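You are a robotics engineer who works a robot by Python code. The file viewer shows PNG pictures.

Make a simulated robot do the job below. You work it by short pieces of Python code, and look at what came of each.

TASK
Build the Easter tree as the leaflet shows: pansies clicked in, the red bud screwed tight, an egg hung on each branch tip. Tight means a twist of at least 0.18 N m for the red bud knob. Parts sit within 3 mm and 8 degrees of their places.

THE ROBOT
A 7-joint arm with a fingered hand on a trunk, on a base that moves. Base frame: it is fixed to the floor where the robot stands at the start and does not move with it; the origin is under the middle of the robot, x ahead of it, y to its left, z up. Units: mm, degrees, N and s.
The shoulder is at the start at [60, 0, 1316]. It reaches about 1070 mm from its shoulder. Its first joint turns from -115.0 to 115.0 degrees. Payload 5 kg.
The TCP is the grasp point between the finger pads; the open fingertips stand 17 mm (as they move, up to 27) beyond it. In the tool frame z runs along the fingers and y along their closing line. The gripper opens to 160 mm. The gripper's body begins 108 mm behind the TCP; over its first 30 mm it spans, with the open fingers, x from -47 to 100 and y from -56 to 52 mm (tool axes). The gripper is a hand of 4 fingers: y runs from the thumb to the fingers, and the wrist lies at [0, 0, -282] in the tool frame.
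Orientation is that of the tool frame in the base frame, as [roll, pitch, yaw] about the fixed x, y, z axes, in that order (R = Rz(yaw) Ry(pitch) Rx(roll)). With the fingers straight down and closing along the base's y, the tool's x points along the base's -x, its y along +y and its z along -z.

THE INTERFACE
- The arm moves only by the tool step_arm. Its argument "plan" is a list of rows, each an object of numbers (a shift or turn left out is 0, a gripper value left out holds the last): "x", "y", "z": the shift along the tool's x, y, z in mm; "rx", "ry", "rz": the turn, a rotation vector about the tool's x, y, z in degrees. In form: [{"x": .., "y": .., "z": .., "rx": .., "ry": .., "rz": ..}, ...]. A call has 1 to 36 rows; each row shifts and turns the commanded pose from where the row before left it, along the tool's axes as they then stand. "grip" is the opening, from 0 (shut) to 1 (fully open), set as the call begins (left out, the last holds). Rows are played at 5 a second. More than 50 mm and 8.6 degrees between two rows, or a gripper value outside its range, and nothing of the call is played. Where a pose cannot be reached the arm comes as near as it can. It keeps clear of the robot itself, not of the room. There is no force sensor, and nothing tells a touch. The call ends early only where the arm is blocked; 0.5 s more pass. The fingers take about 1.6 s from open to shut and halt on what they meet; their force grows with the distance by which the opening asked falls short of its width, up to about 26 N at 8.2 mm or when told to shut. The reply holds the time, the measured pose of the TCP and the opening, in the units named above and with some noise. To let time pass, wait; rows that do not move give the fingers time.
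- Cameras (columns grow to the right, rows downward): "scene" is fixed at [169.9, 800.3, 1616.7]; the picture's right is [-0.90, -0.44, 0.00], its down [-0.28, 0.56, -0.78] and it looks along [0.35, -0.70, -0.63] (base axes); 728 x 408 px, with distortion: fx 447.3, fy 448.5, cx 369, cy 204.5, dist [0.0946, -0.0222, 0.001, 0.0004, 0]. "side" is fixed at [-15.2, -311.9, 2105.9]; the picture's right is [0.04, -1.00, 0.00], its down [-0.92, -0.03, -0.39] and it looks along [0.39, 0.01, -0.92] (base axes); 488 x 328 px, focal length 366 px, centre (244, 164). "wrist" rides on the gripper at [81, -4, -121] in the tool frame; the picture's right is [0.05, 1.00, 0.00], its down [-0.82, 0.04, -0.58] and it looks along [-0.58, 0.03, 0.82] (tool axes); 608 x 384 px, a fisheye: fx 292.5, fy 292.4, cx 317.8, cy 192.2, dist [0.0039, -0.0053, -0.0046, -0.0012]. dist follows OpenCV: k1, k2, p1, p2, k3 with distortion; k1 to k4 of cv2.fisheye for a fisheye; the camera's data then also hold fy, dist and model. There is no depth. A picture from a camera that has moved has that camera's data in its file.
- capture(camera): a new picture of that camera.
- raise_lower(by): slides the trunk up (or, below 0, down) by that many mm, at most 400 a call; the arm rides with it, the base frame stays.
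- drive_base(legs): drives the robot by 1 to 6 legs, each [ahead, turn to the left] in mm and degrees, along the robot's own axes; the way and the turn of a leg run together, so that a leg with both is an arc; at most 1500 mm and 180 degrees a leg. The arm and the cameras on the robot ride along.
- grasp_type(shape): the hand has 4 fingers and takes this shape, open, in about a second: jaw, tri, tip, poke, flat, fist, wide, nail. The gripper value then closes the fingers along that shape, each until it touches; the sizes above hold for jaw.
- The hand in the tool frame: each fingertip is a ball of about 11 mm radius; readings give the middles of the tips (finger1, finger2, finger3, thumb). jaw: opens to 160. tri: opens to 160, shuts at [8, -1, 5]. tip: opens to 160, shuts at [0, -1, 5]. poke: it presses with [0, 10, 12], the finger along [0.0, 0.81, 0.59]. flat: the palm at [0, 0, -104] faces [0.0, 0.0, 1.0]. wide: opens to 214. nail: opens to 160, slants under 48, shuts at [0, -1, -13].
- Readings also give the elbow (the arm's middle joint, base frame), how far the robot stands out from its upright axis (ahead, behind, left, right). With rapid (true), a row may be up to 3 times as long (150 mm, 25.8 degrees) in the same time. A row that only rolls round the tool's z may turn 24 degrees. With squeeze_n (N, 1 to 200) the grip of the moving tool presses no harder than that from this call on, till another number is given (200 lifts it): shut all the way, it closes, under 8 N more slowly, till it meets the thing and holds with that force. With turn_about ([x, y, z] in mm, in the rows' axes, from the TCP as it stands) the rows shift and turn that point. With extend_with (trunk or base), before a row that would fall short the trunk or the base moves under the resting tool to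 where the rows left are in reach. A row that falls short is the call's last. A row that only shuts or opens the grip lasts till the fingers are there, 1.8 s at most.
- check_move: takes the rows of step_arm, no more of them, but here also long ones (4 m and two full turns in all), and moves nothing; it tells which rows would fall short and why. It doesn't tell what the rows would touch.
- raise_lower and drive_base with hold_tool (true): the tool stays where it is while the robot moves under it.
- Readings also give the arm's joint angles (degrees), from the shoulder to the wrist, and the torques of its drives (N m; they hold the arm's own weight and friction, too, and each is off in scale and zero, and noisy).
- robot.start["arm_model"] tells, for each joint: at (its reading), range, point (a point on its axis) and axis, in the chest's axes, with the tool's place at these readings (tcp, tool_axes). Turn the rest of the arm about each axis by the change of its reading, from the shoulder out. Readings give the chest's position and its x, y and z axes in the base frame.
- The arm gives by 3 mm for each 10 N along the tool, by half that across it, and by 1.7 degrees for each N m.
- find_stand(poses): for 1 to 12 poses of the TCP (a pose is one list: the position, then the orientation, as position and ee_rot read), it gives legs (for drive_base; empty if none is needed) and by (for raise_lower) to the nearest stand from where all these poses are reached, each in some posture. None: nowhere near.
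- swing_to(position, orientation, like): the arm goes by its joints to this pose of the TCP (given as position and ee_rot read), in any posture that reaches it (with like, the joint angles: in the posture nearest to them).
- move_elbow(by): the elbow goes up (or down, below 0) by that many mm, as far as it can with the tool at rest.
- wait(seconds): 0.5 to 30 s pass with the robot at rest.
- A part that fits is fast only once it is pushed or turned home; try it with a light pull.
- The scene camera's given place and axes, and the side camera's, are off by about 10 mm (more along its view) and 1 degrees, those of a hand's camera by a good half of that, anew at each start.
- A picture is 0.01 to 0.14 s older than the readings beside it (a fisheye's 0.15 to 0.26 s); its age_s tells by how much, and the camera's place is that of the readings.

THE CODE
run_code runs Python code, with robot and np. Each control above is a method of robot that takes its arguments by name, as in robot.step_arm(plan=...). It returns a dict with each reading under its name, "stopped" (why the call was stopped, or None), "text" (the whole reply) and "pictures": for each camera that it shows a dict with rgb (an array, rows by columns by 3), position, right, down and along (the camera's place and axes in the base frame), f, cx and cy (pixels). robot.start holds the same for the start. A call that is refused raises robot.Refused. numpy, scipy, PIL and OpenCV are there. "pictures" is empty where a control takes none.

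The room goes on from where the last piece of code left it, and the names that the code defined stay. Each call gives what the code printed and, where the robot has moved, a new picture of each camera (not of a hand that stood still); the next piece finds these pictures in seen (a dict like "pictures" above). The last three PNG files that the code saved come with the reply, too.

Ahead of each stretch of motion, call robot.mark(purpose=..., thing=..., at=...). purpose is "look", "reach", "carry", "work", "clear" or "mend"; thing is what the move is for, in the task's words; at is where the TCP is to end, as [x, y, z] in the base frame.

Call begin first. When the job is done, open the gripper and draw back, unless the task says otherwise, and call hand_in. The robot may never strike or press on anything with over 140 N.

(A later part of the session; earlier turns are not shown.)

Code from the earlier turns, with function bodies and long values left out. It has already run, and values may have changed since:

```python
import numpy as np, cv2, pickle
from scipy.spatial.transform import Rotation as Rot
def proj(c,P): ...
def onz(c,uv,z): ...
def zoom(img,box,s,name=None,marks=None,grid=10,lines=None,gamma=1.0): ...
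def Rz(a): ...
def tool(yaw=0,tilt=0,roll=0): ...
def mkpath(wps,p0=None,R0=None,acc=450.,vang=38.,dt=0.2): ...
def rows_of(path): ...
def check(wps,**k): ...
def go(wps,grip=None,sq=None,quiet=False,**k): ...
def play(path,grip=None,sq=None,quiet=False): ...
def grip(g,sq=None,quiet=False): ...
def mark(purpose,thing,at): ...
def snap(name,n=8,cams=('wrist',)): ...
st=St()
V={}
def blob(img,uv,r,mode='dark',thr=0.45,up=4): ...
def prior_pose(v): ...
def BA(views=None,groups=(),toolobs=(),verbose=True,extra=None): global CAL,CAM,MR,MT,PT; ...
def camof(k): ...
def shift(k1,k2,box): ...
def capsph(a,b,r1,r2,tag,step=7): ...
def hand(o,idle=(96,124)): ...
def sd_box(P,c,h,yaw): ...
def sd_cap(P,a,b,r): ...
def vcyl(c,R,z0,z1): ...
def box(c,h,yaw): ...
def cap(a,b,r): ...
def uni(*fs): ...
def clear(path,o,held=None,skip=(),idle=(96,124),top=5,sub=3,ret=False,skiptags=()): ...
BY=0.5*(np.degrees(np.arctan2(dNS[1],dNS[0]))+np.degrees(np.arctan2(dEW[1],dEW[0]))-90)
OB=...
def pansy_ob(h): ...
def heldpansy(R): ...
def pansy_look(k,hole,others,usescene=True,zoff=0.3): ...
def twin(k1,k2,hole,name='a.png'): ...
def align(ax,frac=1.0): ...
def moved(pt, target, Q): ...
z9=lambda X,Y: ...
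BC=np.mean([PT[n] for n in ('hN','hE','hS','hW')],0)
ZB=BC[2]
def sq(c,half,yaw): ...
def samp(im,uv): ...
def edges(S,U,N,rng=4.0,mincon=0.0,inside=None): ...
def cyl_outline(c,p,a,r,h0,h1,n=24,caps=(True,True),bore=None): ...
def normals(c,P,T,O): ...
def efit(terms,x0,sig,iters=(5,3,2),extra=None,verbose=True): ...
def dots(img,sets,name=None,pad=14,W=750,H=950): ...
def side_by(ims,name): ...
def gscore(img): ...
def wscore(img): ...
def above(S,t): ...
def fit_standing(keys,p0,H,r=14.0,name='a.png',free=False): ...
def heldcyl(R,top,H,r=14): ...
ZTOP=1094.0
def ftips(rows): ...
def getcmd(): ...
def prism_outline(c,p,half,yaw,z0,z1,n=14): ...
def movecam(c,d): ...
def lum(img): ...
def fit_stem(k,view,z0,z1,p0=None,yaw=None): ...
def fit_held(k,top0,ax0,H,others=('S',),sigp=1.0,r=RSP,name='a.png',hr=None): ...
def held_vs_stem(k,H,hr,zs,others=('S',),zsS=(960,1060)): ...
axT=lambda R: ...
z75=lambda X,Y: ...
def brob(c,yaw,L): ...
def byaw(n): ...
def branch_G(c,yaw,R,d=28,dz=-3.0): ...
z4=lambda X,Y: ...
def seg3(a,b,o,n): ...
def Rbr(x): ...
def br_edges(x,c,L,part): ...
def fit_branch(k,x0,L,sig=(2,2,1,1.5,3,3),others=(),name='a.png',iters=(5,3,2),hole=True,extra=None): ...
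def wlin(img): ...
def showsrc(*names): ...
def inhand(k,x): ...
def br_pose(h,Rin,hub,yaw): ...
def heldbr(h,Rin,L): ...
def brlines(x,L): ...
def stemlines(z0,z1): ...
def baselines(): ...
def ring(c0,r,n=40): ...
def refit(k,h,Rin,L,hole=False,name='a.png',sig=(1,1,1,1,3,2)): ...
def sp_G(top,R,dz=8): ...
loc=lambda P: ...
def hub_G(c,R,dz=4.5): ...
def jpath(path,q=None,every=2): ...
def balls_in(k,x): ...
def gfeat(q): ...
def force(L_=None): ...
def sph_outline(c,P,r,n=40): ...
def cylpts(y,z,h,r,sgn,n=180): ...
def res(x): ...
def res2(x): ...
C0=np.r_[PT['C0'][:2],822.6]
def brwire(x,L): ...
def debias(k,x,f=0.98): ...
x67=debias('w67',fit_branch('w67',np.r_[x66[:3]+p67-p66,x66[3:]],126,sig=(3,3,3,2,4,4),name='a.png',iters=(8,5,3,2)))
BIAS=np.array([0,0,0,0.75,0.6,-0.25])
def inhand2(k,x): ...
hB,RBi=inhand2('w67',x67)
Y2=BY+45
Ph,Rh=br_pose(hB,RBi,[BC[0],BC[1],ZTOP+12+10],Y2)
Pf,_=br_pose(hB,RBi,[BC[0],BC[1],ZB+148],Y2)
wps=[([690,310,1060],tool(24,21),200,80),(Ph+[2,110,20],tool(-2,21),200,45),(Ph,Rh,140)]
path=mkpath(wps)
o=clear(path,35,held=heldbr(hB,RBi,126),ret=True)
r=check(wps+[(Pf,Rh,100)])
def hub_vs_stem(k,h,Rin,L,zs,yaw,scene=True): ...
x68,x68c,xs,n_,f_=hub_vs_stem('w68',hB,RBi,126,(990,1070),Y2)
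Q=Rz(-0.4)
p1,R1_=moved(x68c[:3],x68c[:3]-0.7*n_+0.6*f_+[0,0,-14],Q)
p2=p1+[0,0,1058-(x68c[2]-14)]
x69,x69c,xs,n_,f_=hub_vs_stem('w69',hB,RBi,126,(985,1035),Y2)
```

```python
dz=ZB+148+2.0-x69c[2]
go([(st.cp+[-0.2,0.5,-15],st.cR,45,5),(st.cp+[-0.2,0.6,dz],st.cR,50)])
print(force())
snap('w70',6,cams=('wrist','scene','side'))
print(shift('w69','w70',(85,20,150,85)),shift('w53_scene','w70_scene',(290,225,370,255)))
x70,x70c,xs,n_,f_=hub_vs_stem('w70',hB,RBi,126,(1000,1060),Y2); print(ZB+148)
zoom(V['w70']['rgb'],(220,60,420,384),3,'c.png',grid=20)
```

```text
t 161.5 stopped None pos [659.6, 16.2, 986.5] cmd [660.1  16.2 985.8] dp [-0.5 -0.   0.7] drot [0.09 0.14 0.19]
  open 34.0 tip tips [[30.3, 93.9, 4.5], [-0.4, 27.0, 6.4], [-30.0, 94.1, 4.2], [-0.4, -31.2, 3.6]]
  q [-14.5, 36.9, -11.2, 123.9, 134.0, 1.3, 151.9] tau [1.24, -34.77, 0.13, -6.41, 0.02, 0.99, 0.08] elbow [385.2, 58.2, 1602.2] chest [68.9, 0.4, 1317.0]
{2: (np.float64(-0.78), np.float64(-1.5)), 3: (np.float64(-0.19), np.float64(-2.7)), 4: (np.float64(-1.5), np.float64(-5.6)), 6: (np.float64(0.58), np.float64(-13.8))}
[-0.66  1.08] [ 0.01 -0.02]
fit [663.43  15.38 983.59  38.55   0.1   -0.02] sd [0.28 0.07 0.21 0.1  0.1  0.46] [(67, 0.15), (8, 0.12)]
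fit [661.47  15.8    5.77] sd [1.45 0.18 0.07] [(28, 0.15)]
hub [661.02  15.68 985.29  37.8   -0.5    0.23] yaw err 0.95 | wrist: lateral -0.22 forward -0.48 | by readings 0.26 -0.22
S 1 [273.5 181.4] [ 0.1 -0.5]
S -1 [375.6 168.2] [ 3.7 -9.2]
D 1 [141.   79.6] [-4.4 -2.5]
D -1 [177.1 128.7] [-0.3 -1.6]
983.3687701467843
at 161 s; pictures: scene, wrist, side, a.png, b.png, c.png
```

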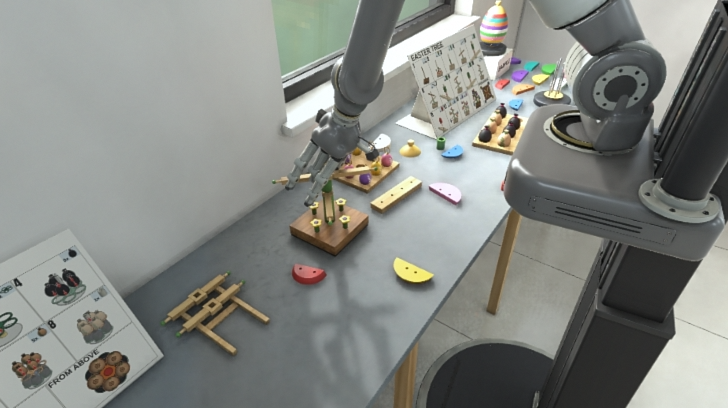

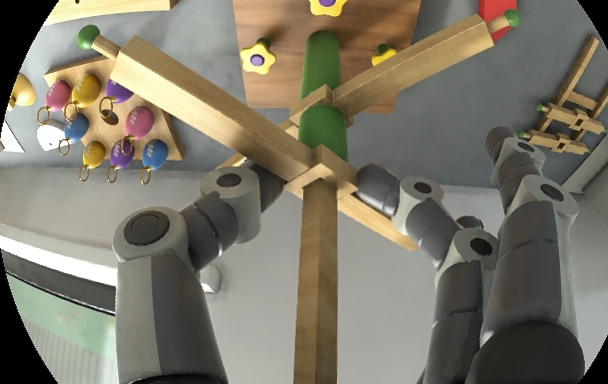

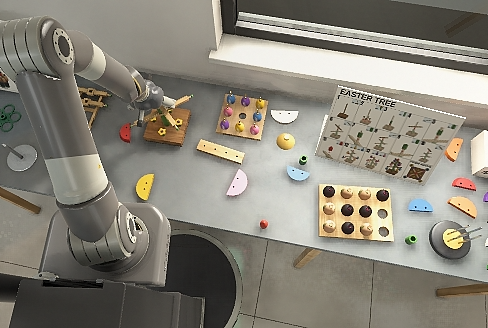

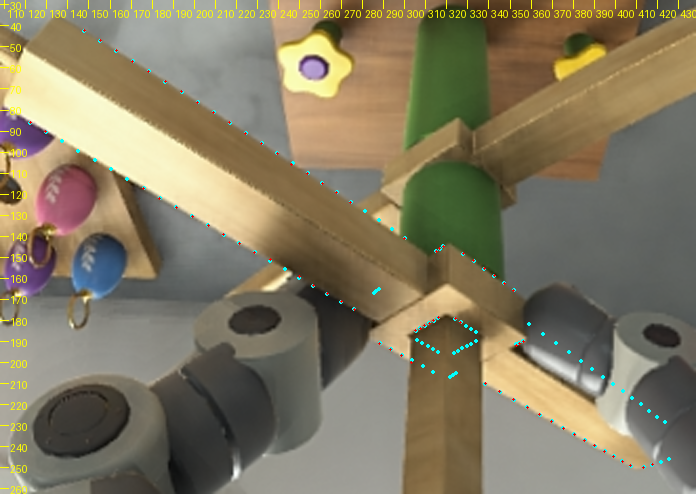

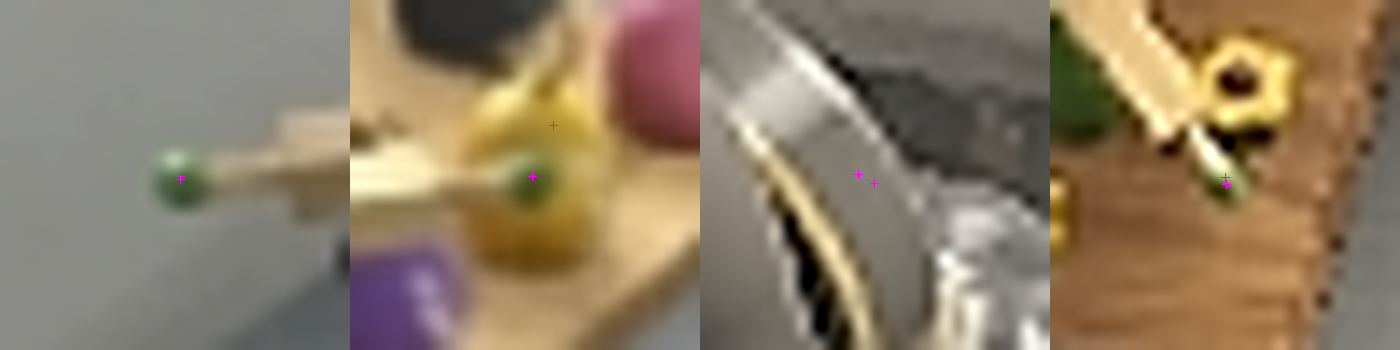

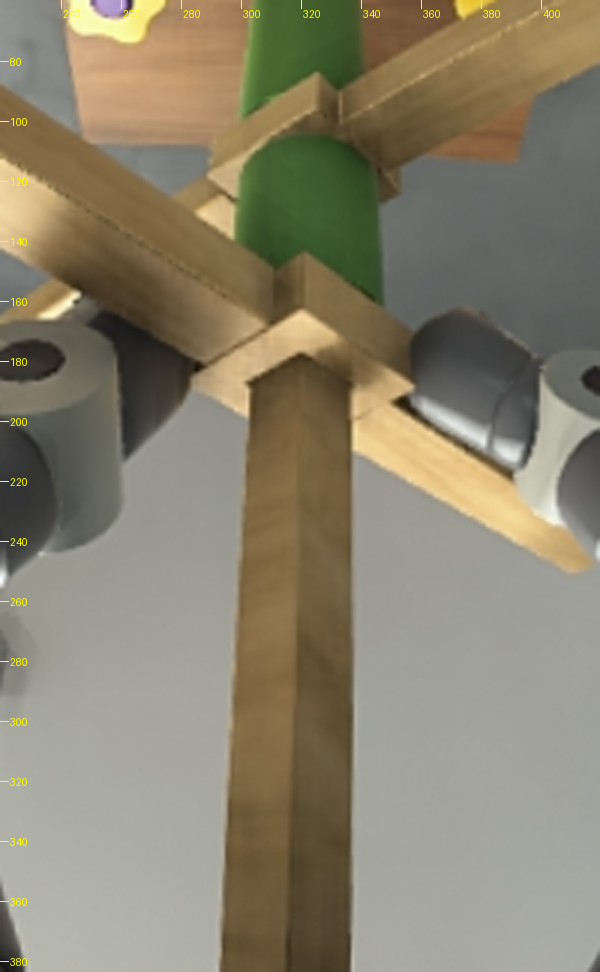

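```python
OB['br2']=brob(np.r_[BC[:2],ZB+148],37.5,126)
s2=np.r_[PT['s2'][:2],835.7]
for tl in (8,16):
  for hd in list(range(-40,41,10))+[120,150,180]:
    R=tool(hd,tl); G=sp_G(s2,R,9); o=clear([(G,R),(G+[0,0,.1],R)],41,idle=(96,110,124),skip=('s2','table'),ret=True)
    print(tl,hd,[(a,b,c) for a,b,c,d in o[:3]])
zoom(V['w58_side']['rgb'],(260,120,340,200),10,'a.png',marks=proj(CAM['D'],[s2]))
```

```text
8 -40 [(-23.1, 'dome', 'idle-30'), (6.4, 'blue', 'ttip'), (22.9, 'eggs2', 'tm')]
8 -30 [(-23.1, 'dome', 'idle-30'), (10.4, 'blue', 'ttip'), (20.9, 'eggs2', 'tm')]
8 -20 [(-17.9, 'dome', 'idle-30'), (13.2, 'blue', 'ftip'), (24.0, 'eggs2', 'tm')]
8 -10 [(-0.6, 'dome', 'idle-30'), (9.0, 'blue', 'ftip'), (21.6, 'leaflet', 'ttip')]
8 0 [(5.3, 'blue', 'ftip'), (16.5, 'dome', 'idle-30'), (16.9, 'leaflet', 'ttip')]
8 10 [(2.5, 'blue', 'ftip'), (13.1, 'leaflet', 'ttip'), (33.1, 'dome', 'idle-30')]
8 20 [(1.7, 'blue', 'ftip'), (10.6, 'leaflet', 'ttip'), (48.8, 'dome', 'idle-30')]
8 30 [(1.6, 'blue', 'idle30'), (7.3, 'leaflet', 'tm'), (59.9, 'dome', 'ftip')]
8 40 [(0.5, 'blue', 'idle30'), (2.2, 'leaflet', 'tm'), (61.0, 'dome', 'ttip')]
8 120 [(-22.1, 'eggs2', 'idle30'), (1.8, 'blue', 'ftip'), (6.4, 'leaflet', 'cam')]
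8 150 [(-25.3, 'eggs2', 'idle-30'), (-5.1, 'leaflet', 'cam'), (10.6, 'blue', 'ftip')]
8 180 [(-18.6, 'leaflet', 'idle30'), (5.1, 'blue', 'ttip'), (22.3, 'eggs2', 'idle-30')]
16 -40 [(-19.1, 'dome', 'idle-30'), (6.3, 'blue', 'ttip'), (25.1, 'eggs2', 'tm')]
16 -30 [(-19.1, 'dome', 'idle-30'), (10.3, 'blue', 'ttip'), (19.8, 'eggs2', 'tm')]
16 -20 [(-16.8, 'dome', 'idle-30'), (13.3, 'blue', 'ftip'), (19.6, 'eggs2', 'tm')]
16 -10 [(0.7, 'dome', 'idle-30'), (9.1, 'blue', 'ftip'), (21.7, 'leaflet', 'ttip')]
16 0 [(5.4, 'blue', 'ftip'), (17.0, 'leaflet', 'ttip'), (17.9, 'dome', 'idle-30')]
16 10 [(2.6, 'blue', 'ftip'), (13.1, 'leaflet', 'ttip'), (34.7, 'dome', 'idle-30')]
16 20 [(1.7, 'blue', 'ftip'), (10.6, 'leaflet', 'ttip'), (50.3, 'eggs2', 'cam')]
16 30 [(-2.0, 'blue', 'idle30'), (7.8, 'leaflet', 'td'), (46.3, 'eggs2', 'cam')]
16 40 [(-3.6, 'blue', 'idle30'), (3.8, 'leaflet', 'tm'), (46.0, 'eggs2', 'cam')]
16 120 [(-23.7, 'eggs2', 'idle30'), (-11.7, 'leaflet', 'cam'), (1.8, 'blue', 'ftip')]
16 150 [(-21.8, 'eggs2', 'idle-30'), (-16.2, 'leaflet', 'cam'), (8.7, 'dome', 'tm')]
16 180 [(-18.6, 'leaflet', 'idle30'), (5.1, 'blue', 'ttip'), (23.4, 'eggs2', 'idle-30')]
at 161 s; pictures: a.png
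```

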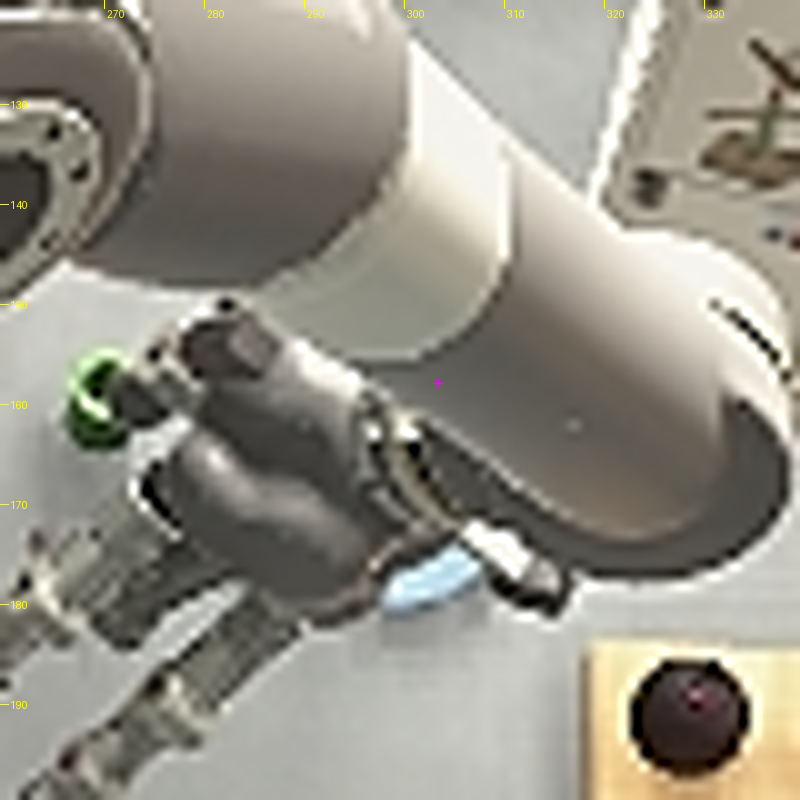

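```python
Rs=tool(0,15); G=sp_G(s2,Rs,9); Hv=G+[0,0,45]-8*Rz(0)[:,0]
f_=Rz(-8)[:,0]
wps=[(st.cp+[0,0,28]-3*f_,st.cR,90,12),(st.cp+[0,0,42]-85*f_,st.cR,180,40),([545,-220,1005],tool(-3,17),220,70),(Hv+[0,20,30],Rs,200,20),(Hv,Rs,100)]
path=mkpath(wps); o=clear(path,47,ret=True); print(o[:5]); o2=clear(path[3:],47,ret=True); print(o2[:5]); r=check(wps+[(G,Rs,60)])
if 'every row is in reach' in r['text'] and o2[0][0]>10:
    mark('clear','long branch 2',wps[1][0]); grip(47.5/160,quiet=True)
    mark('reach','short spacer',G); go(wps,grip=0.26)
    snap('w71',2); snap('w71',8,cams=('wrist','scene','side'))
    xs=fit_standing(['w71'],s2,36,r=13.6); print(xs[:3]-s2)
    zoom(V['w71_scene']['rgb'],(265,125,385,260),7,'b.png',lines=[proj(CAM['S'],l) for l in brlines(np.r_[BC[:2],ZB+148,37.5,0,0],126)])
```

```text
[(1.3, 'stem', 'palm', np.float64(0.0)), (3.1, 'br2', 'ttip', np.float64(0.0)), (11.7, 'sp1', 'ttip', np.float64(0.0)), (30.1, 's2', 'ftip', np.float64(1.0)), (36.4, 'br1', 'ftip', np.float64(0.0))]
[(17.6, 'br2', 'ftip', np.float64(0.24)), (29.8, 'stem', 'ftip', np.float64(0.0)), (30.1, 's2', 'ftip', np.float64(1.0)), (40.1, 'dome', 'idle-30', np.float64(1.0)), (44.6, 'leaflet', 'ttip', np.float64(1.0))]
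24 rows: every row is in reach
fingertips at the last pose, as now bent (base frame): [[500.0, -426.0, 819.0], [529.0, -493.0, 825.0], [558.0, -426.0, 834.0], [529.0, -551.0, 827.0]]
t 167.4 stopped None pos [519.2, -519.4, 877.2] cmd [ 519.9 -520.1  876.5] dp [-0.7  0.7  0.7] drot [ 0.1  -0.2  -0.17]
  open 41.3 tip tips [[29.9, 123.6, -13.1], [0.6, 31.5, 6.5], [-29.5, 125.0, -15.3], [0.2, -32.9, 4.3]]
  q [41.8, 66.2, -24.8, 84.3, 51.0, 45.8, 154.8] tau [1.62, -46.12, -3.21, -5.56, 0.3, 0.33, 0.04] elbow [392.9, -260.8, 1440.8] chest [69.6, -1.0, 1315.5]
fit [ 528.61 -519.31  834.45   13.44   36.11] sd [0.55 0.05 0.81 0.07 0.3 ] [(58, 0.15)]
[-0.59474824  0.79191642 -1.2516061 ]
at 167 s; pictures: scene, wrist, side, a.png, b.png
```

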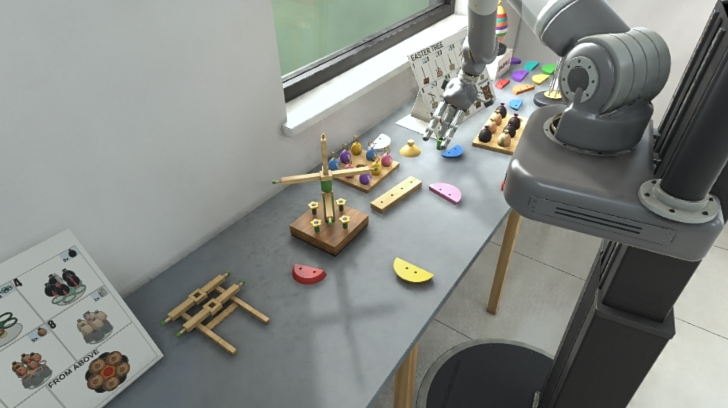

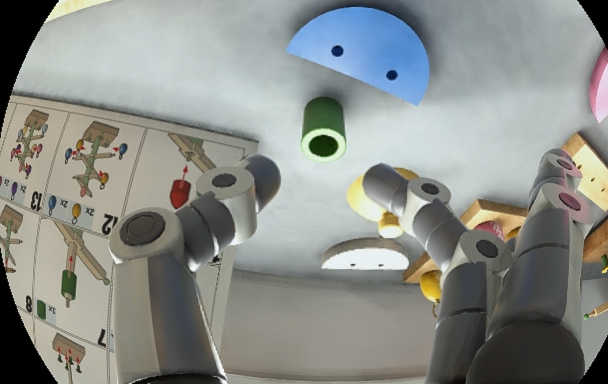

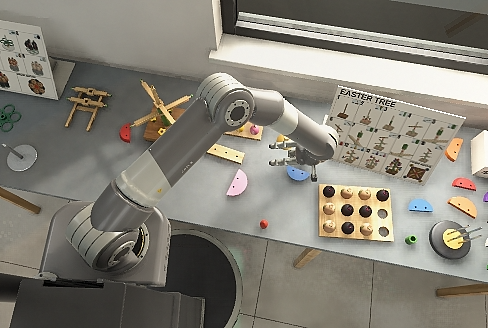

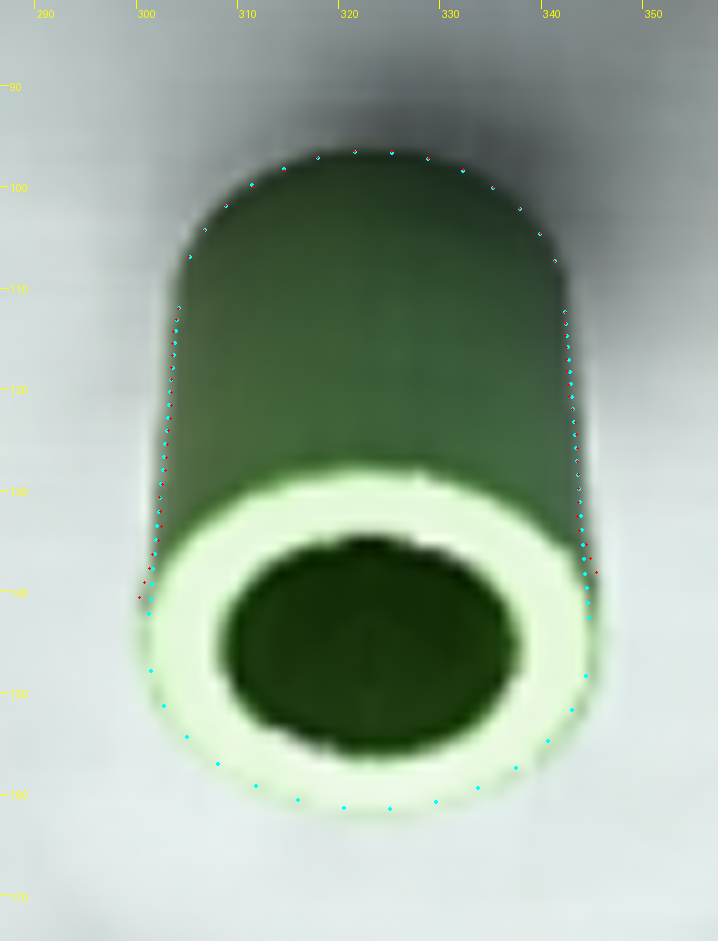

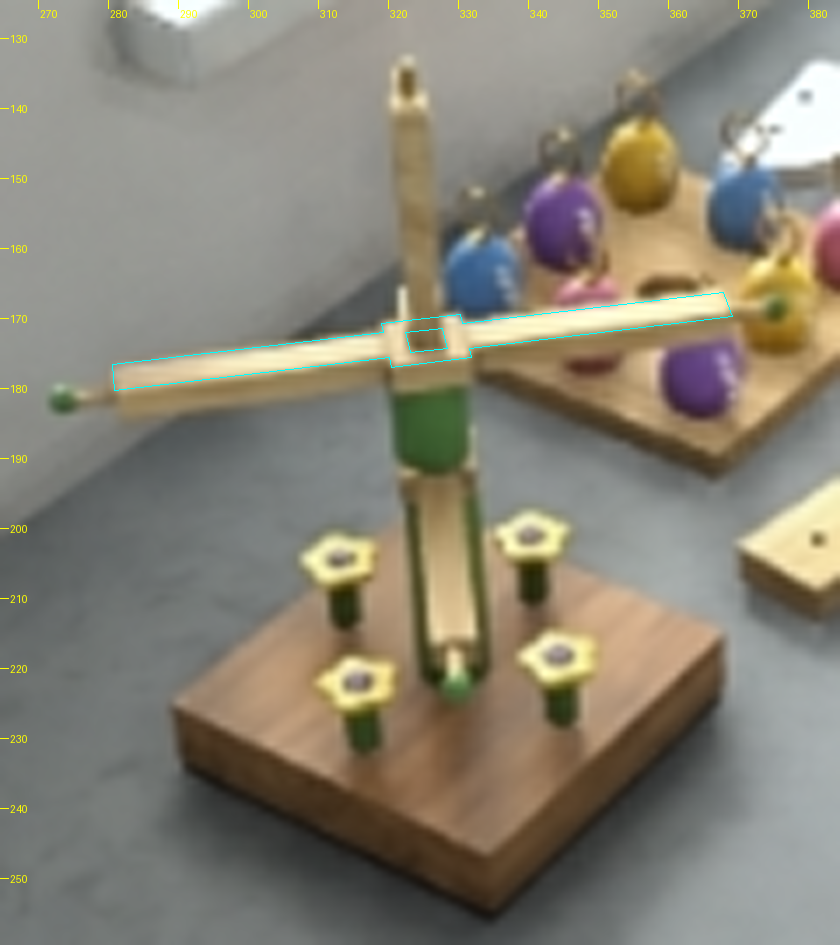

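```python
c=camof('w71'); t1=onz(c,(323.2,145.4),835.5); print(t1, xs[:3])
p,R=prior_pose(V['w71']); tgt=np.r_[0.5*(t1[:2]+xs[:2]),835.3]; d=sp_G(tgt,Rs,9)-p
Gc=st.cp+d
go([(Gc+[0,0,28],Rs,70,8),(Gc,Rs,55)])
snap('w72',6); print(force())
xs=fit_standing(['w72'],tgt,36,r=13.6); p,R=prior_pose(V['w72']); e=xs[:3]-[0,0,9]-(p+5*R[:,2]); print('offset',e.round(2))
```

```text
[ 527.39842976 -519.23835778  835.5       ] [ 528.61266862 -519.31103862  834.4483939 ]
t 168.8 stopped None pos [527.9, -518.2, 829.7] cmd [ 527.4 -519.   830.8] dp [ 0.5  0.8 -1.1] drot [-0.  -0.2 -0.1]
  open 41.3 tip tips [[29.9, 123.6, -13.1], [0.6, 31.5, 6.5], [-29.5, 125.0, -15.3], [0.2, -32.9, 4.3]]
  q [42.4, 71.9, -23.3, 80.2, 53.9, 43.4, 154.6] tau [1.95, -47.29, -3.55, -5.35, 0.36, 0.33, 0.03] elbow [396.1, -266.4, 1401.1] chest [69.7, -1.0, 1315.5]
{2: (np.float64(-0.49), np.float64(-0.8)), 3: (np.float64(-0.07), np.float64(-0.6)), 4: (np.float64(0.36), np.float64(1.4)), 6: (np.float64(0.02), np.float64(-0.6))}
fit [ 528.49 -518.8   834.39   13.51   36.08] sd [0.6  0.04 0.71 0.07 0.29] [(61, 0.18)]
offset [-0.47 -0.07 -0.08]
at 169 s; pictures: scene, wrist, side, a.png
```

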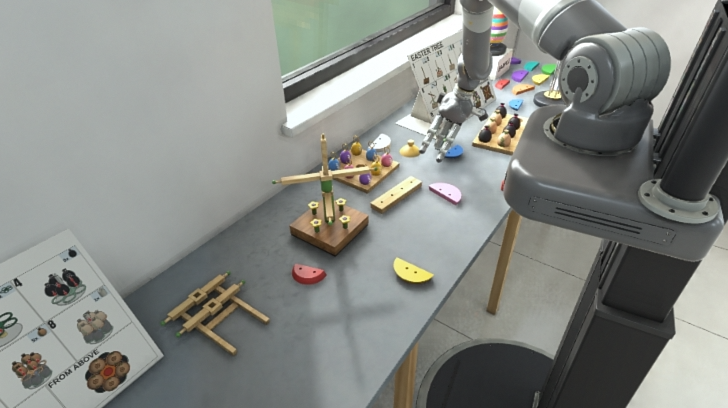

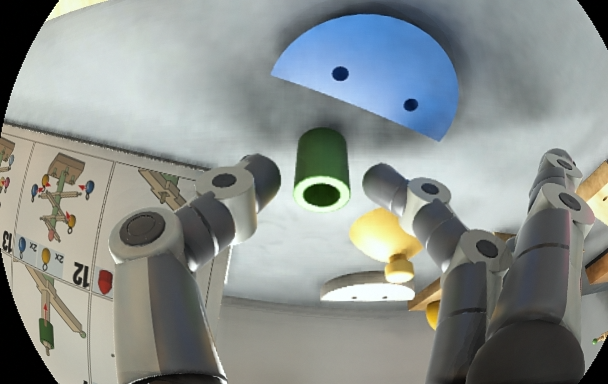

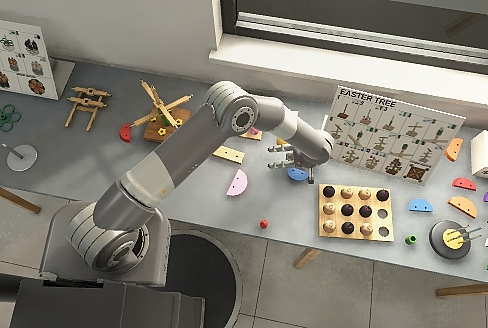

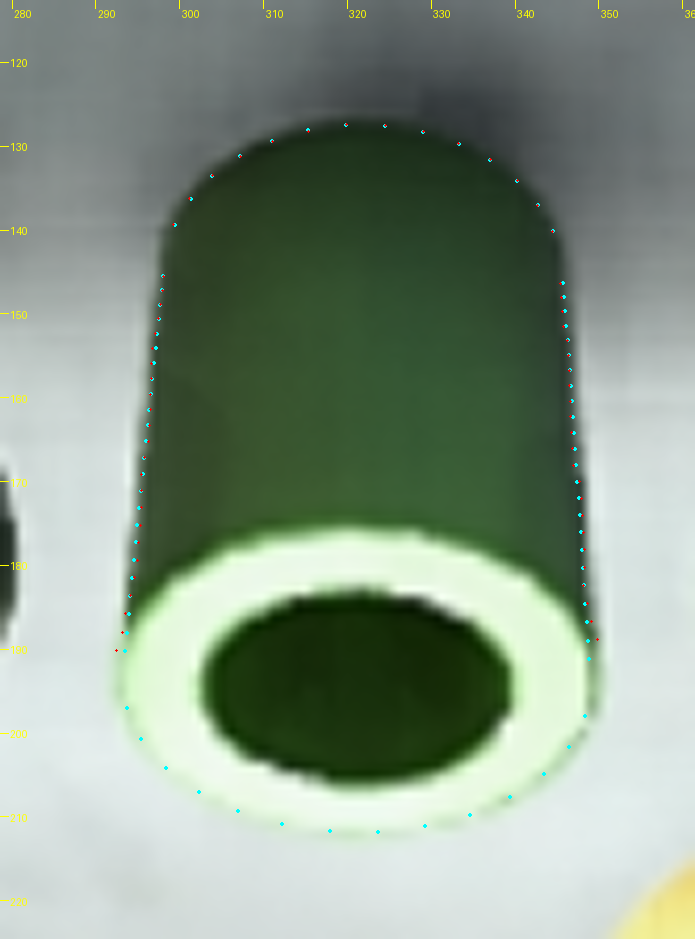

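```python
Gc=st.cp+[-0.8,0,0]
Rt=tool(40,15); up=Rs.T@[0,0,1.]; topT=np.array([0,0,5.])+9*up; aT=up.copy()
Pp=np.r_[BC[:2],ZTOP+36+10]-Rt@topT; Pq=np.r_[BC[:2],ZB+184]-Rt@topT
wps=[(Gc+[-3,0,80],Rs,140,40),(Pp+[-28,-110,8],tool(34,15),220,55),(Pp,Rt,120)]
OB.pop('s2'); o=clear(mkpath(wps,p0=Gc)[2:],25,held=heldcyl(Rs,9,36),ret=True); print(o[:5]); r=check(wps+[(Pq,Rt,100)]); clear(mkpath([(Pq,Rt,100)],p0=Pp,R0=Rt),41)
if 'every row is in reach' in r['text'] and o[1][0]>10:
    play([(st.cp,Rs),(Gc,Rs),(Gc,Rs),(Gc,Rs)],grip=0.0,sq=11)
    if 19<st.r['opening']<29:
        mark('carry','short spacer',Pq); go(wps)
        snap('w73',8,cams=('wrist','scene','side'))
        t,a,b,xs=held_vs_stem('w73',36,20,(1000,1070),zsS=(1000,1060))
        p,R=prior_pose(V['w73']); print('top in tool',R.T@(t-p),topT,b)
```

```text
[(3.0, 'stem', 'held', np.float64(1.0)), (14.5, 'blue', 'held', np.float64(0.0)), (25.1, 'table', 'held', np.float64(0.0)), (28.6, 'dome', 'idle-30', np.float64(0.0)), (39.1, 'leaflet', 'ttip', np.float64(0.0))]
27 rows: every row is in reach
fingertips at the last pose, as now bent (base frame): [[556.0, 88.0, 1020.0], [642.0, 40.0, 1008.0], [599.0, 127.0, 1037.0], [682.0, -10.0, 1011.0]]
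clear [(11.7, 'stem', 'ftip', np.float64(0.33)), (20.4, 'br2', 'ftip', np.float64(1.0)), (31.0, 'sp1', 'ftip', np.float64(1.0)), (63.0, 'br1', 'ttip', np.float64(1.0)), (76.8, 'trunk', 'ftip', np.float64(1.0))]
t 170.7 stopped None pos [526.3, -518.7, 829.0] cmd [ 526.6 -519.   830.8] dp [-0.3  0.3 -1.8] drot [-0.  -0.2 -0.2]
  open 21.3 tip tips [[30.3, 102.1, 0.4], [0.1, 21.3, 6.2], [-29.6, 102.9, -0.6], [0.3, -23.6, 3.8]]
  q [42.5, 71.9, -23.3, 80.2, 54.0, 43.4, 154.5] tau [1.8, -47.07, -3.45, -5.64, 0.2, 0.39, 0.08] elbow [399.8, -268.5, 1401.3] chest [69.6, -1.0, 1315.5]
t 175.2 stopped None pos [661.0, 14.7, 1134.4] cmd [ 660.1   14.5 1135.8] dp [ 0.9  0.2 -1.4] drot [-0.21 -0.05  0.15]
  open 21.2 tip tips [[30.3, 94.9, 4.6], [0.1, 21.3, 6.2], [-30.0, 95.2, 4.3], [0.3, -23.6, 3.8]]
  q [-43.7, 34.0, -58.5, 115.2, 41.0, 57.7, 167.3] tau [1.74, -27.22, -4.92, -6.87, 0.34, 0.21, 0.05] elbow [321.3, 139.3, 1622.4] chest [69.1, -0.7, 1316.5]
fit [ 662.34   16.39 1141.37    0.59    2.73   13.39   13.5 ] sd [0.28 0.28 0.25 0.45 0.52 0.05 0.4 ] [(74, 0.21)]
fit [660.53  16.91   5.5 ] sd [1.05 1.01 0.08] [(26, 0.1)]
bottom - stem [array([   1.45,   -2.23, 1105.42]), ('scene lateral', array([0.85, 0.53]), 0.45, 'wrist says', 0.03)] axis [0.59 2.73]
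top in tool [-4.27256119  0.00827696 -5.49402803] [-2.32937141  0.         -3.69333244] [ 661.97707467   14.67496429 1105.4171792 ]
at 175 s; pictures: scene, wrist, side, a.png, b.png
```

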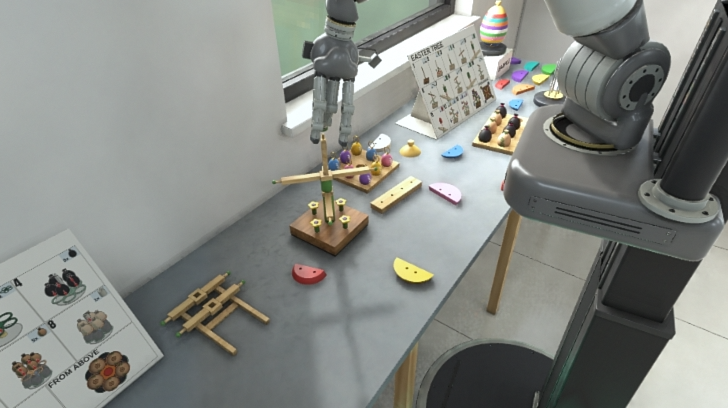

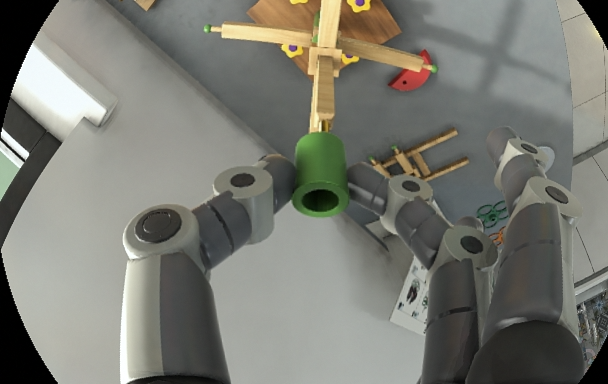

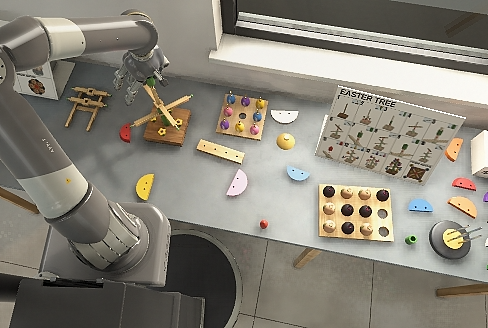

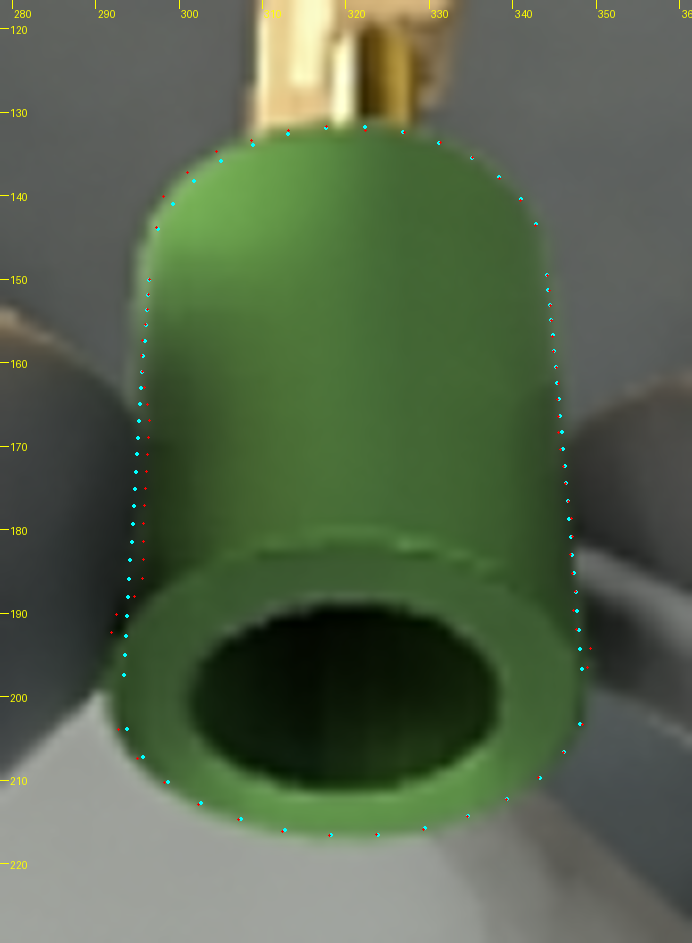

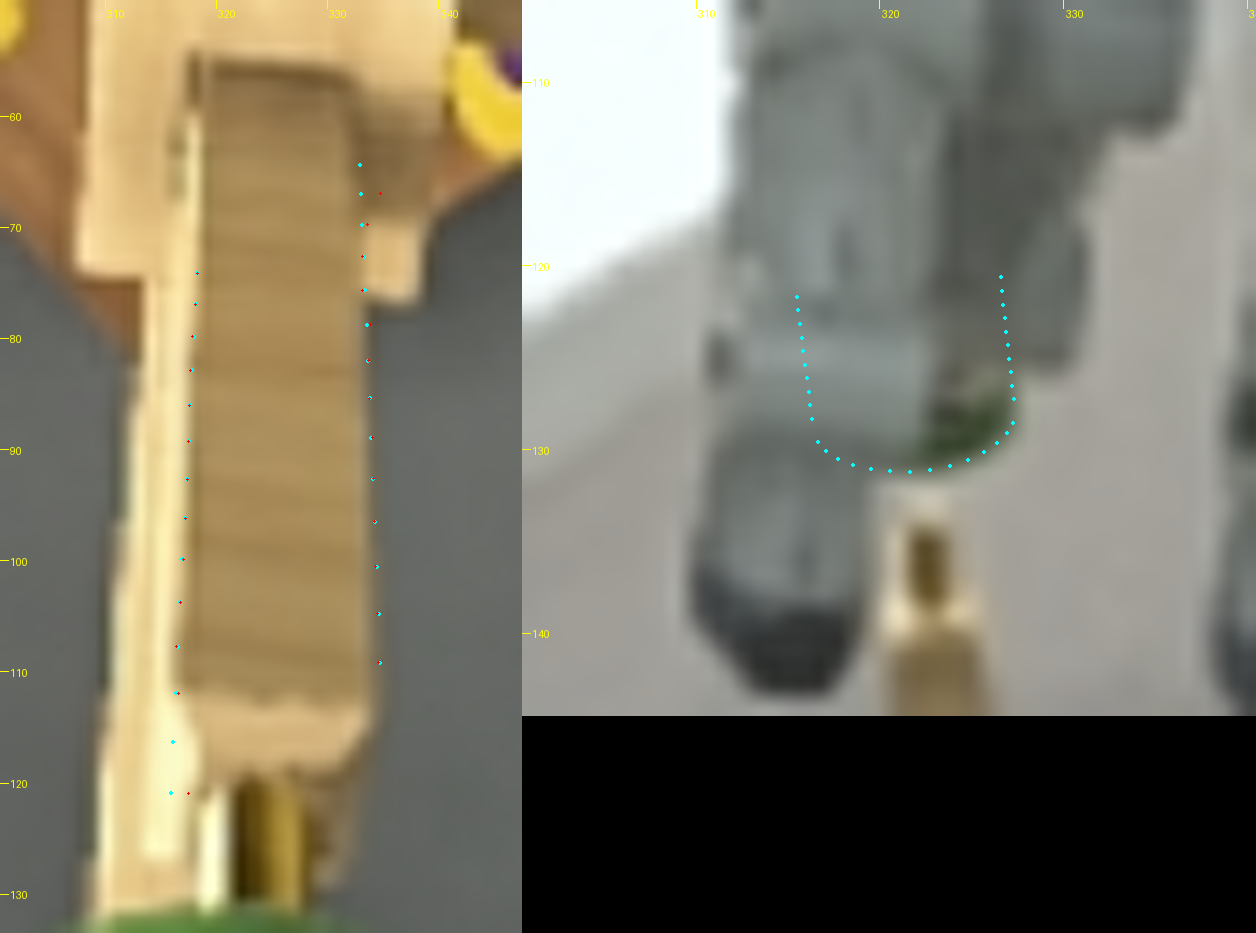

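```python
f_=Rz(40)[:,0]; n_=Rz(40)[:,1]
Q=align(a,0.8); p1,R1_=moved(b,b-0.3*f_+1.2*n_+[0,0,-13],Q)
p2=p1+[0,0,-40]
go([(p1,R1_,40,4),(p2,R1_,38)],sq=9,grip=0.0); print(force())
snap('w74',6,cams=('wrist','scene'))
print(shift('w73','w74',(296,140,346,215)),shift('w53_scene','w74_scene',(290,225,370,255)))
zoom(V['w74']['rgb'],(230,40,420,260),4,'c.png',grid=20)
```

```text
t 177.2 stopped None pos [658.5, 15.7, 1081.7] cmd [ 658.9   14.1 1082.8] dp [-0.4  1.6 -1.1] drot [-0.08 -0.25 -0.08]
  open 20.4 tip tips [[30.0, 93.4, 4.3], [-0.6, 20.5, 7.4], [-30.0, 95.2, 4.3], [0.3, -23.6, 3.8]]
  q [-39.8, 39.8, -55.1, 117.4, 53.4, 56.7, 157.0] tau [1.5, -29.91, -5.6, -5.23, 0.2, 0.51, 0.07] elbow [356.1, 145.2, 1597.4] chest [69.4, -0.6, 1316.6]
{2: (np.float64(-0.13), np.float64(-0.3)), 3: (np.float64(0.41), np.float64(2.0)), 4: (np.float64(0.97), np.float64(3.6)), 6: (np.float64(0.17), np.float64(-5.1))}
[-0.3  -0.52] [ 0.01 -0.06]
at 177 s; pictures: scene, wrist, side, c.png
```

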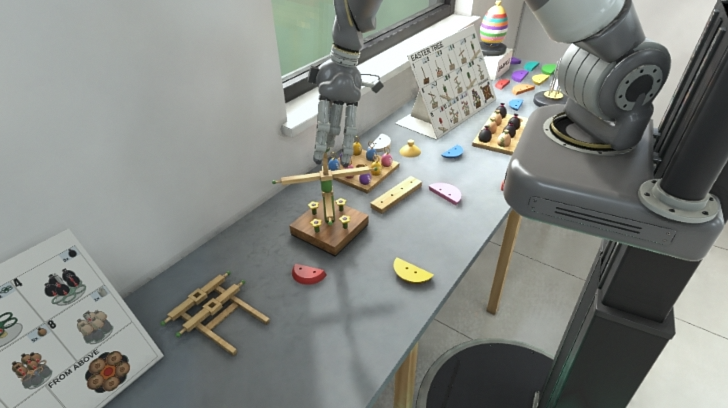

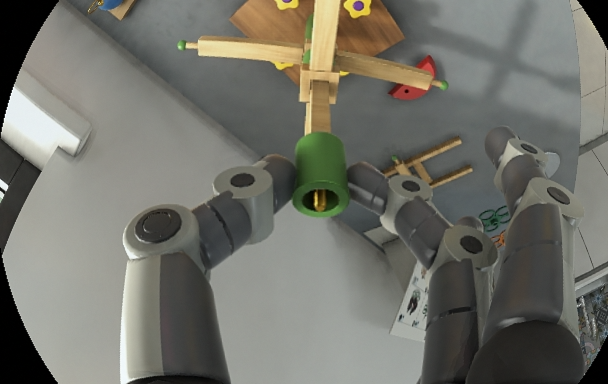

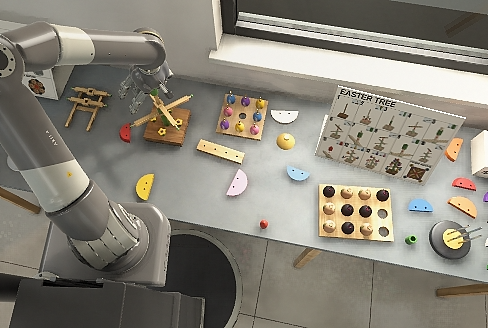

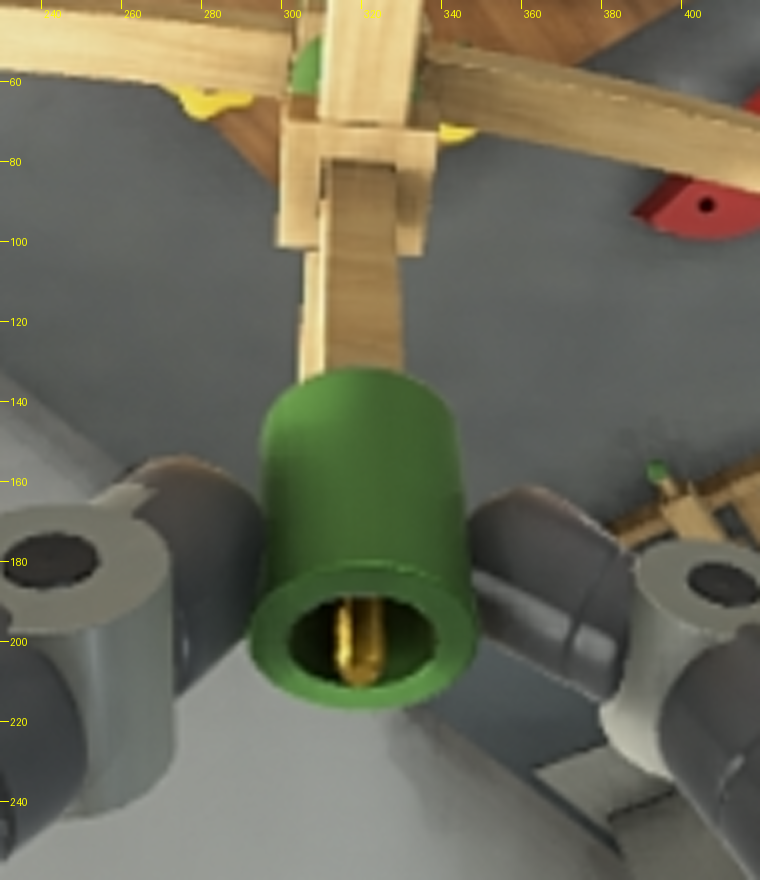

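```python
go([(st.cp+[0,0,-60],st.cR,70,3),(st.cp+[0,0,-68.2],st.cR,25)]); print(force())
snap('w75',6,cams=('wrist','scene'))
print(shift('w74','w75',(296,140,346,185)),shift('w53_scene','w75_scene',(290,225,370,255)))
zoom(V['w75']['rgb'],(230,40,420,260),4,'c.png',grid=20)
OB['sp2']=vcyl(BC[:2],13.6,ZB+148,ZB+184)
RC=tool(80.3+44-90,15,1.6); print((RC@[0,34,6.2])[2],(RC@[0,-35.5,3.8])[2])
GC_=hub_G(C0,RC,3.4); HvC=GC_+[0,0,40]
clear([(HvC,RC),(GC_,RC)],47,idle=(124,),sub=20); clear([(GC_+[0,0,.1],RC),(GC_,RC)],35,idle=(96,110))
f_=Rz(40)[:,0]
wps=[(st.cp-50*f_+[0,0,18],st.cR,120,25),([560,20,1045],tool(38,16),200,40),([610,220,1010],tool(36,15),220,70),(HvC+[-18,-18,30],RC,200,22),(HvC,RC,100)]
path=mkpath(wps); clear(path,41,top=5); clear(path[3:],47,top=5); r=check(wps+[(GC_,RC,60)])
```

```text
t 179.1 stopped None pos [657.3, 14.7, 1015.4] cmd [ 658.9   14.1 1014.6] dp [-1.6  0.6  0.8] drot [-0.14 -0.04  0.05]
  open 20.4 tip tips [[30.0, 93.4, 4.3], [-0.6, 20.5, 7.4], [-30.0, 95.2, 4.3], [0.3, -23.6, 3.8]]
  q [-34.8, 46.8, -48.4, 117.3, 64.6, 53.0, 149.6] tau [1.03, -33.8, -6.24, -4.75, 0.37, 0.38, 0.09] elbow [392.5, 148.3, 1562.2] chest [69.1, -0.5, 1316.6]
{2: (np.float64(-1.01), np.float64(-2.3)), 3: (np.float64(0.06), np.float64(0.3)), 4: (np.float64(0.17), np.float64(0.7)), 6: (np.float64(-0.02), np.float64(0.6))}
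[-0.66  0.85] [ 0.04 -0.01]
-5.069417316807167 -4.626530294498594
clear [(1.6, 'brD', 'td', np.float64(1.0)), (2.4, 'brC', 'ftip', np.float64(0.95)), (2.7, 'rails', 'ttip', np.float64(1.0)), (5.9, 'table', 'ttip', np.float64(1.0)), (39.9, 'leaflet2', 'idle-30', np.float64(0.0))]
clear [(-5.6, 'rails', 'idle30', np.float64(1.0)), (-3.6, 'brC', 'ftip', np.float64(0.0)), (4.2, 'brD', 'ttip', np.float64(0.0)), (4.7, 'table', 'idle30', np.float64(1.0)), (47.6, 'leaflet2', 'idle-30', np.float64(0.0))]
clear [(6.4, 'sp2', 'ttip', np.float64(0.0)), (11.6, 'stem', 'ttip', np.float64(0.0)), (19.7, 'br2', 'ttip', np.float64(0.0)), (26.4, 'brC', 'ttip', np.float64(1.0)), (27.1, 'brD', 'ttip', np.float64(1.0))]
clear [(26.8, 'brD', 'ttip', np.float64(1.0)), (27.4, 'brC', 'ttip', np.float64(1.0)), (29.4, 'stem', 'tm', np.float64(0.21)), (33.3, 'sp2', 'ttip', np.float64(0.0)), (34.4, 'rails', 'idle30', np.float64(1.0))]
21 rows: would fall short: row 12, 13, 14, 15, 16, 17, 18, 19, 20, 21 (row 12: the arm would meet the robot's body; short by 39.0 mm and 0.0 degrees; another posture of the arm reaches the last pose; with extend_with the robot looks for a place from which the rows are in reach)
fingertips at the last pose, as now bent (base frame): [[680.0, 421.0, 815.0], [746.0, 378.0, 818.0], [727.0, 454.0, 831.0], [771.0, 340.0, 820.0]]
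at 179 s; pictures: scene, wrist, side, c.png
```

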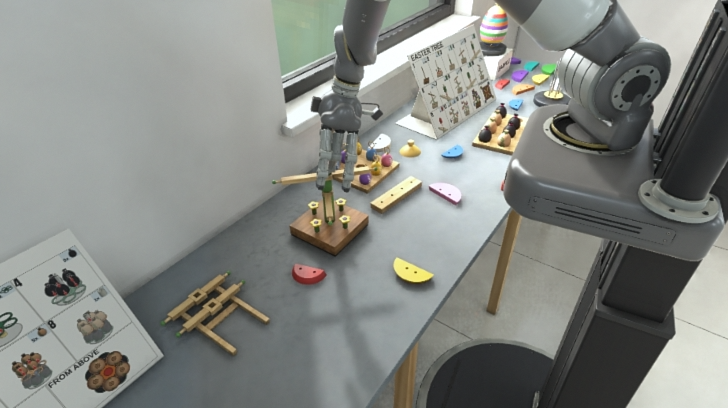

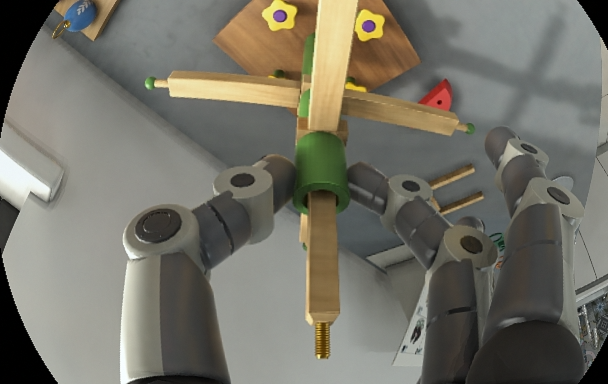

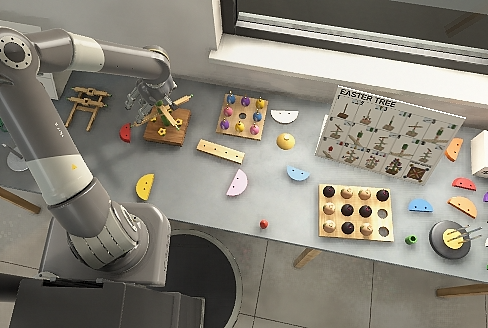

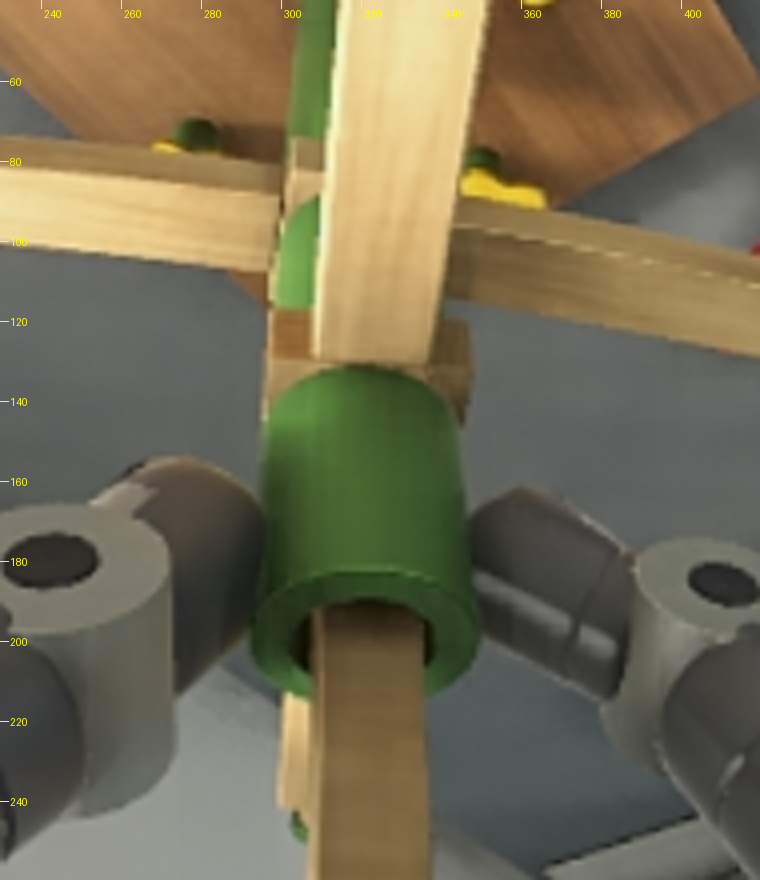

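```python
def chk(wps,**k):
    path=mkpath(wps,**k); rows=rows_of(path)
    if len(rows)>36:
        idx=np.unique(np.linspace(0,len(path)-1,37).round().astype(int)); rows=rows_of([path[i] for i in idx])
    t=robot.check_move(plan=rows)['text'].split('\n')[0]
    return 'ok' if 'every row is in reach' in t else t[:60]+' ... '+t[t.find('(row'):][:110]
for tl in (18,22,26):
  for tm in (22,30,36):
    RC=tool(80.3+44-90,tl,1.6); GC_=hub_G(C0,RC,3.4); HvC=GC_+[0,0,40]
    wps=[(st.cp-50*f_+[0,0,18],tool(40,18),120,25),([560,20,1045],tool(38,tm-4),200,40),([610,220,1010],tool(36,tm),220,70),(HvC+[-18,-18,30],RC,200,22),(HvC,RC,100)]
    print(tl,tm,chk(wps+[(GC_,RC,60)]))
for tl in (18,22,26):
    RC=tool(80.3+44-90,tl,1.6); GC_=hub_G(C0,RC,3.4); clear([(GC_+[0,0,40],RC),(GC_,RC)],47,idle=(124,),sub=20); clear([(GC_+[0,0,.1],RC),(GC_,RC)],35,idle=(112,),top=3)
```

```text
18 22 would fall short: row 12, 13, 14, 15, 16, 17 (row 12: joint  ... (row 12: joint 7 at its end (1 is at the shoulder); short by 25.0 mm and 1.0 degrees; another posture of the a
18 30 ok
18 36 ok
22 22 would fall short: row 12, 13, 14, 15, 16 (row 12: joint 7 at ... (row 12: joint 7 at its end (1 is at the shoulder); short by 4.0 mm and 1.0 degrees; another posture of the ar
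22 30 ok
22 36 ok
26 22 ok
26 30 ok
26 36 ok
clear [(1.8, 'brD', 'td', np.float64(1.0)), (2.4, 'brC', 'ftip', np.float64(0.95)), (2.7, 'rails', 'ttip', np.float64(1.0)), (5.9, 'table', 'ttip', np.float64(1.0)), (41.0, 'leaflet2', 'idle-30', np.float64(0.0))]
clear [(-3.6, 'brC', 'ftip', np.float64(0.0)), (2.6, 'rails', 'idle30', np.float64(1.0)), (4.2, 'brD', 'ttip', np.float64(0.0))]
clear [(2.2, 'brD', 'td', np.float64(1.0)), (2.4, 'brC', 'ftip', np.float64(0.95)), (2.7, 'rails', 'ttip', np.float64(1.0)), (5.9, 'table', 'ttip', np.float64(1.0)), (42.6, 'leaflet2', 'idle-30', np.float64(0.0))]
clear [(-3.6, 'brC', 'ftip', np.float64(0.0)), (0.6, 'rails', 'idle30', np.float64(1.0)), (4.2, 'brD', 'ttip', np.float64(0.0))]
clear [(2.4, 'brC', 'ftip', np.float64(0.95)), (2.5, 'brD', 'td', np.float64(1.0)), (2.7, 'rails', 'ttip', np.float64(1.0)), (5.9, 'table', 'ttip', np.float64(1.0)), (44.2, 'leaflet2', 'idle-30', np.float64(0.0))]
clear [(-3.6, 'brC', 'ftip', np.float64(0.0)), (-1.1, 'rails', 'idle30', np.float64(1.0)), (4.2, 'brD', 'ttip', np.float64(0.0))]
at 179 s; pictures: scene, wrist, side
```

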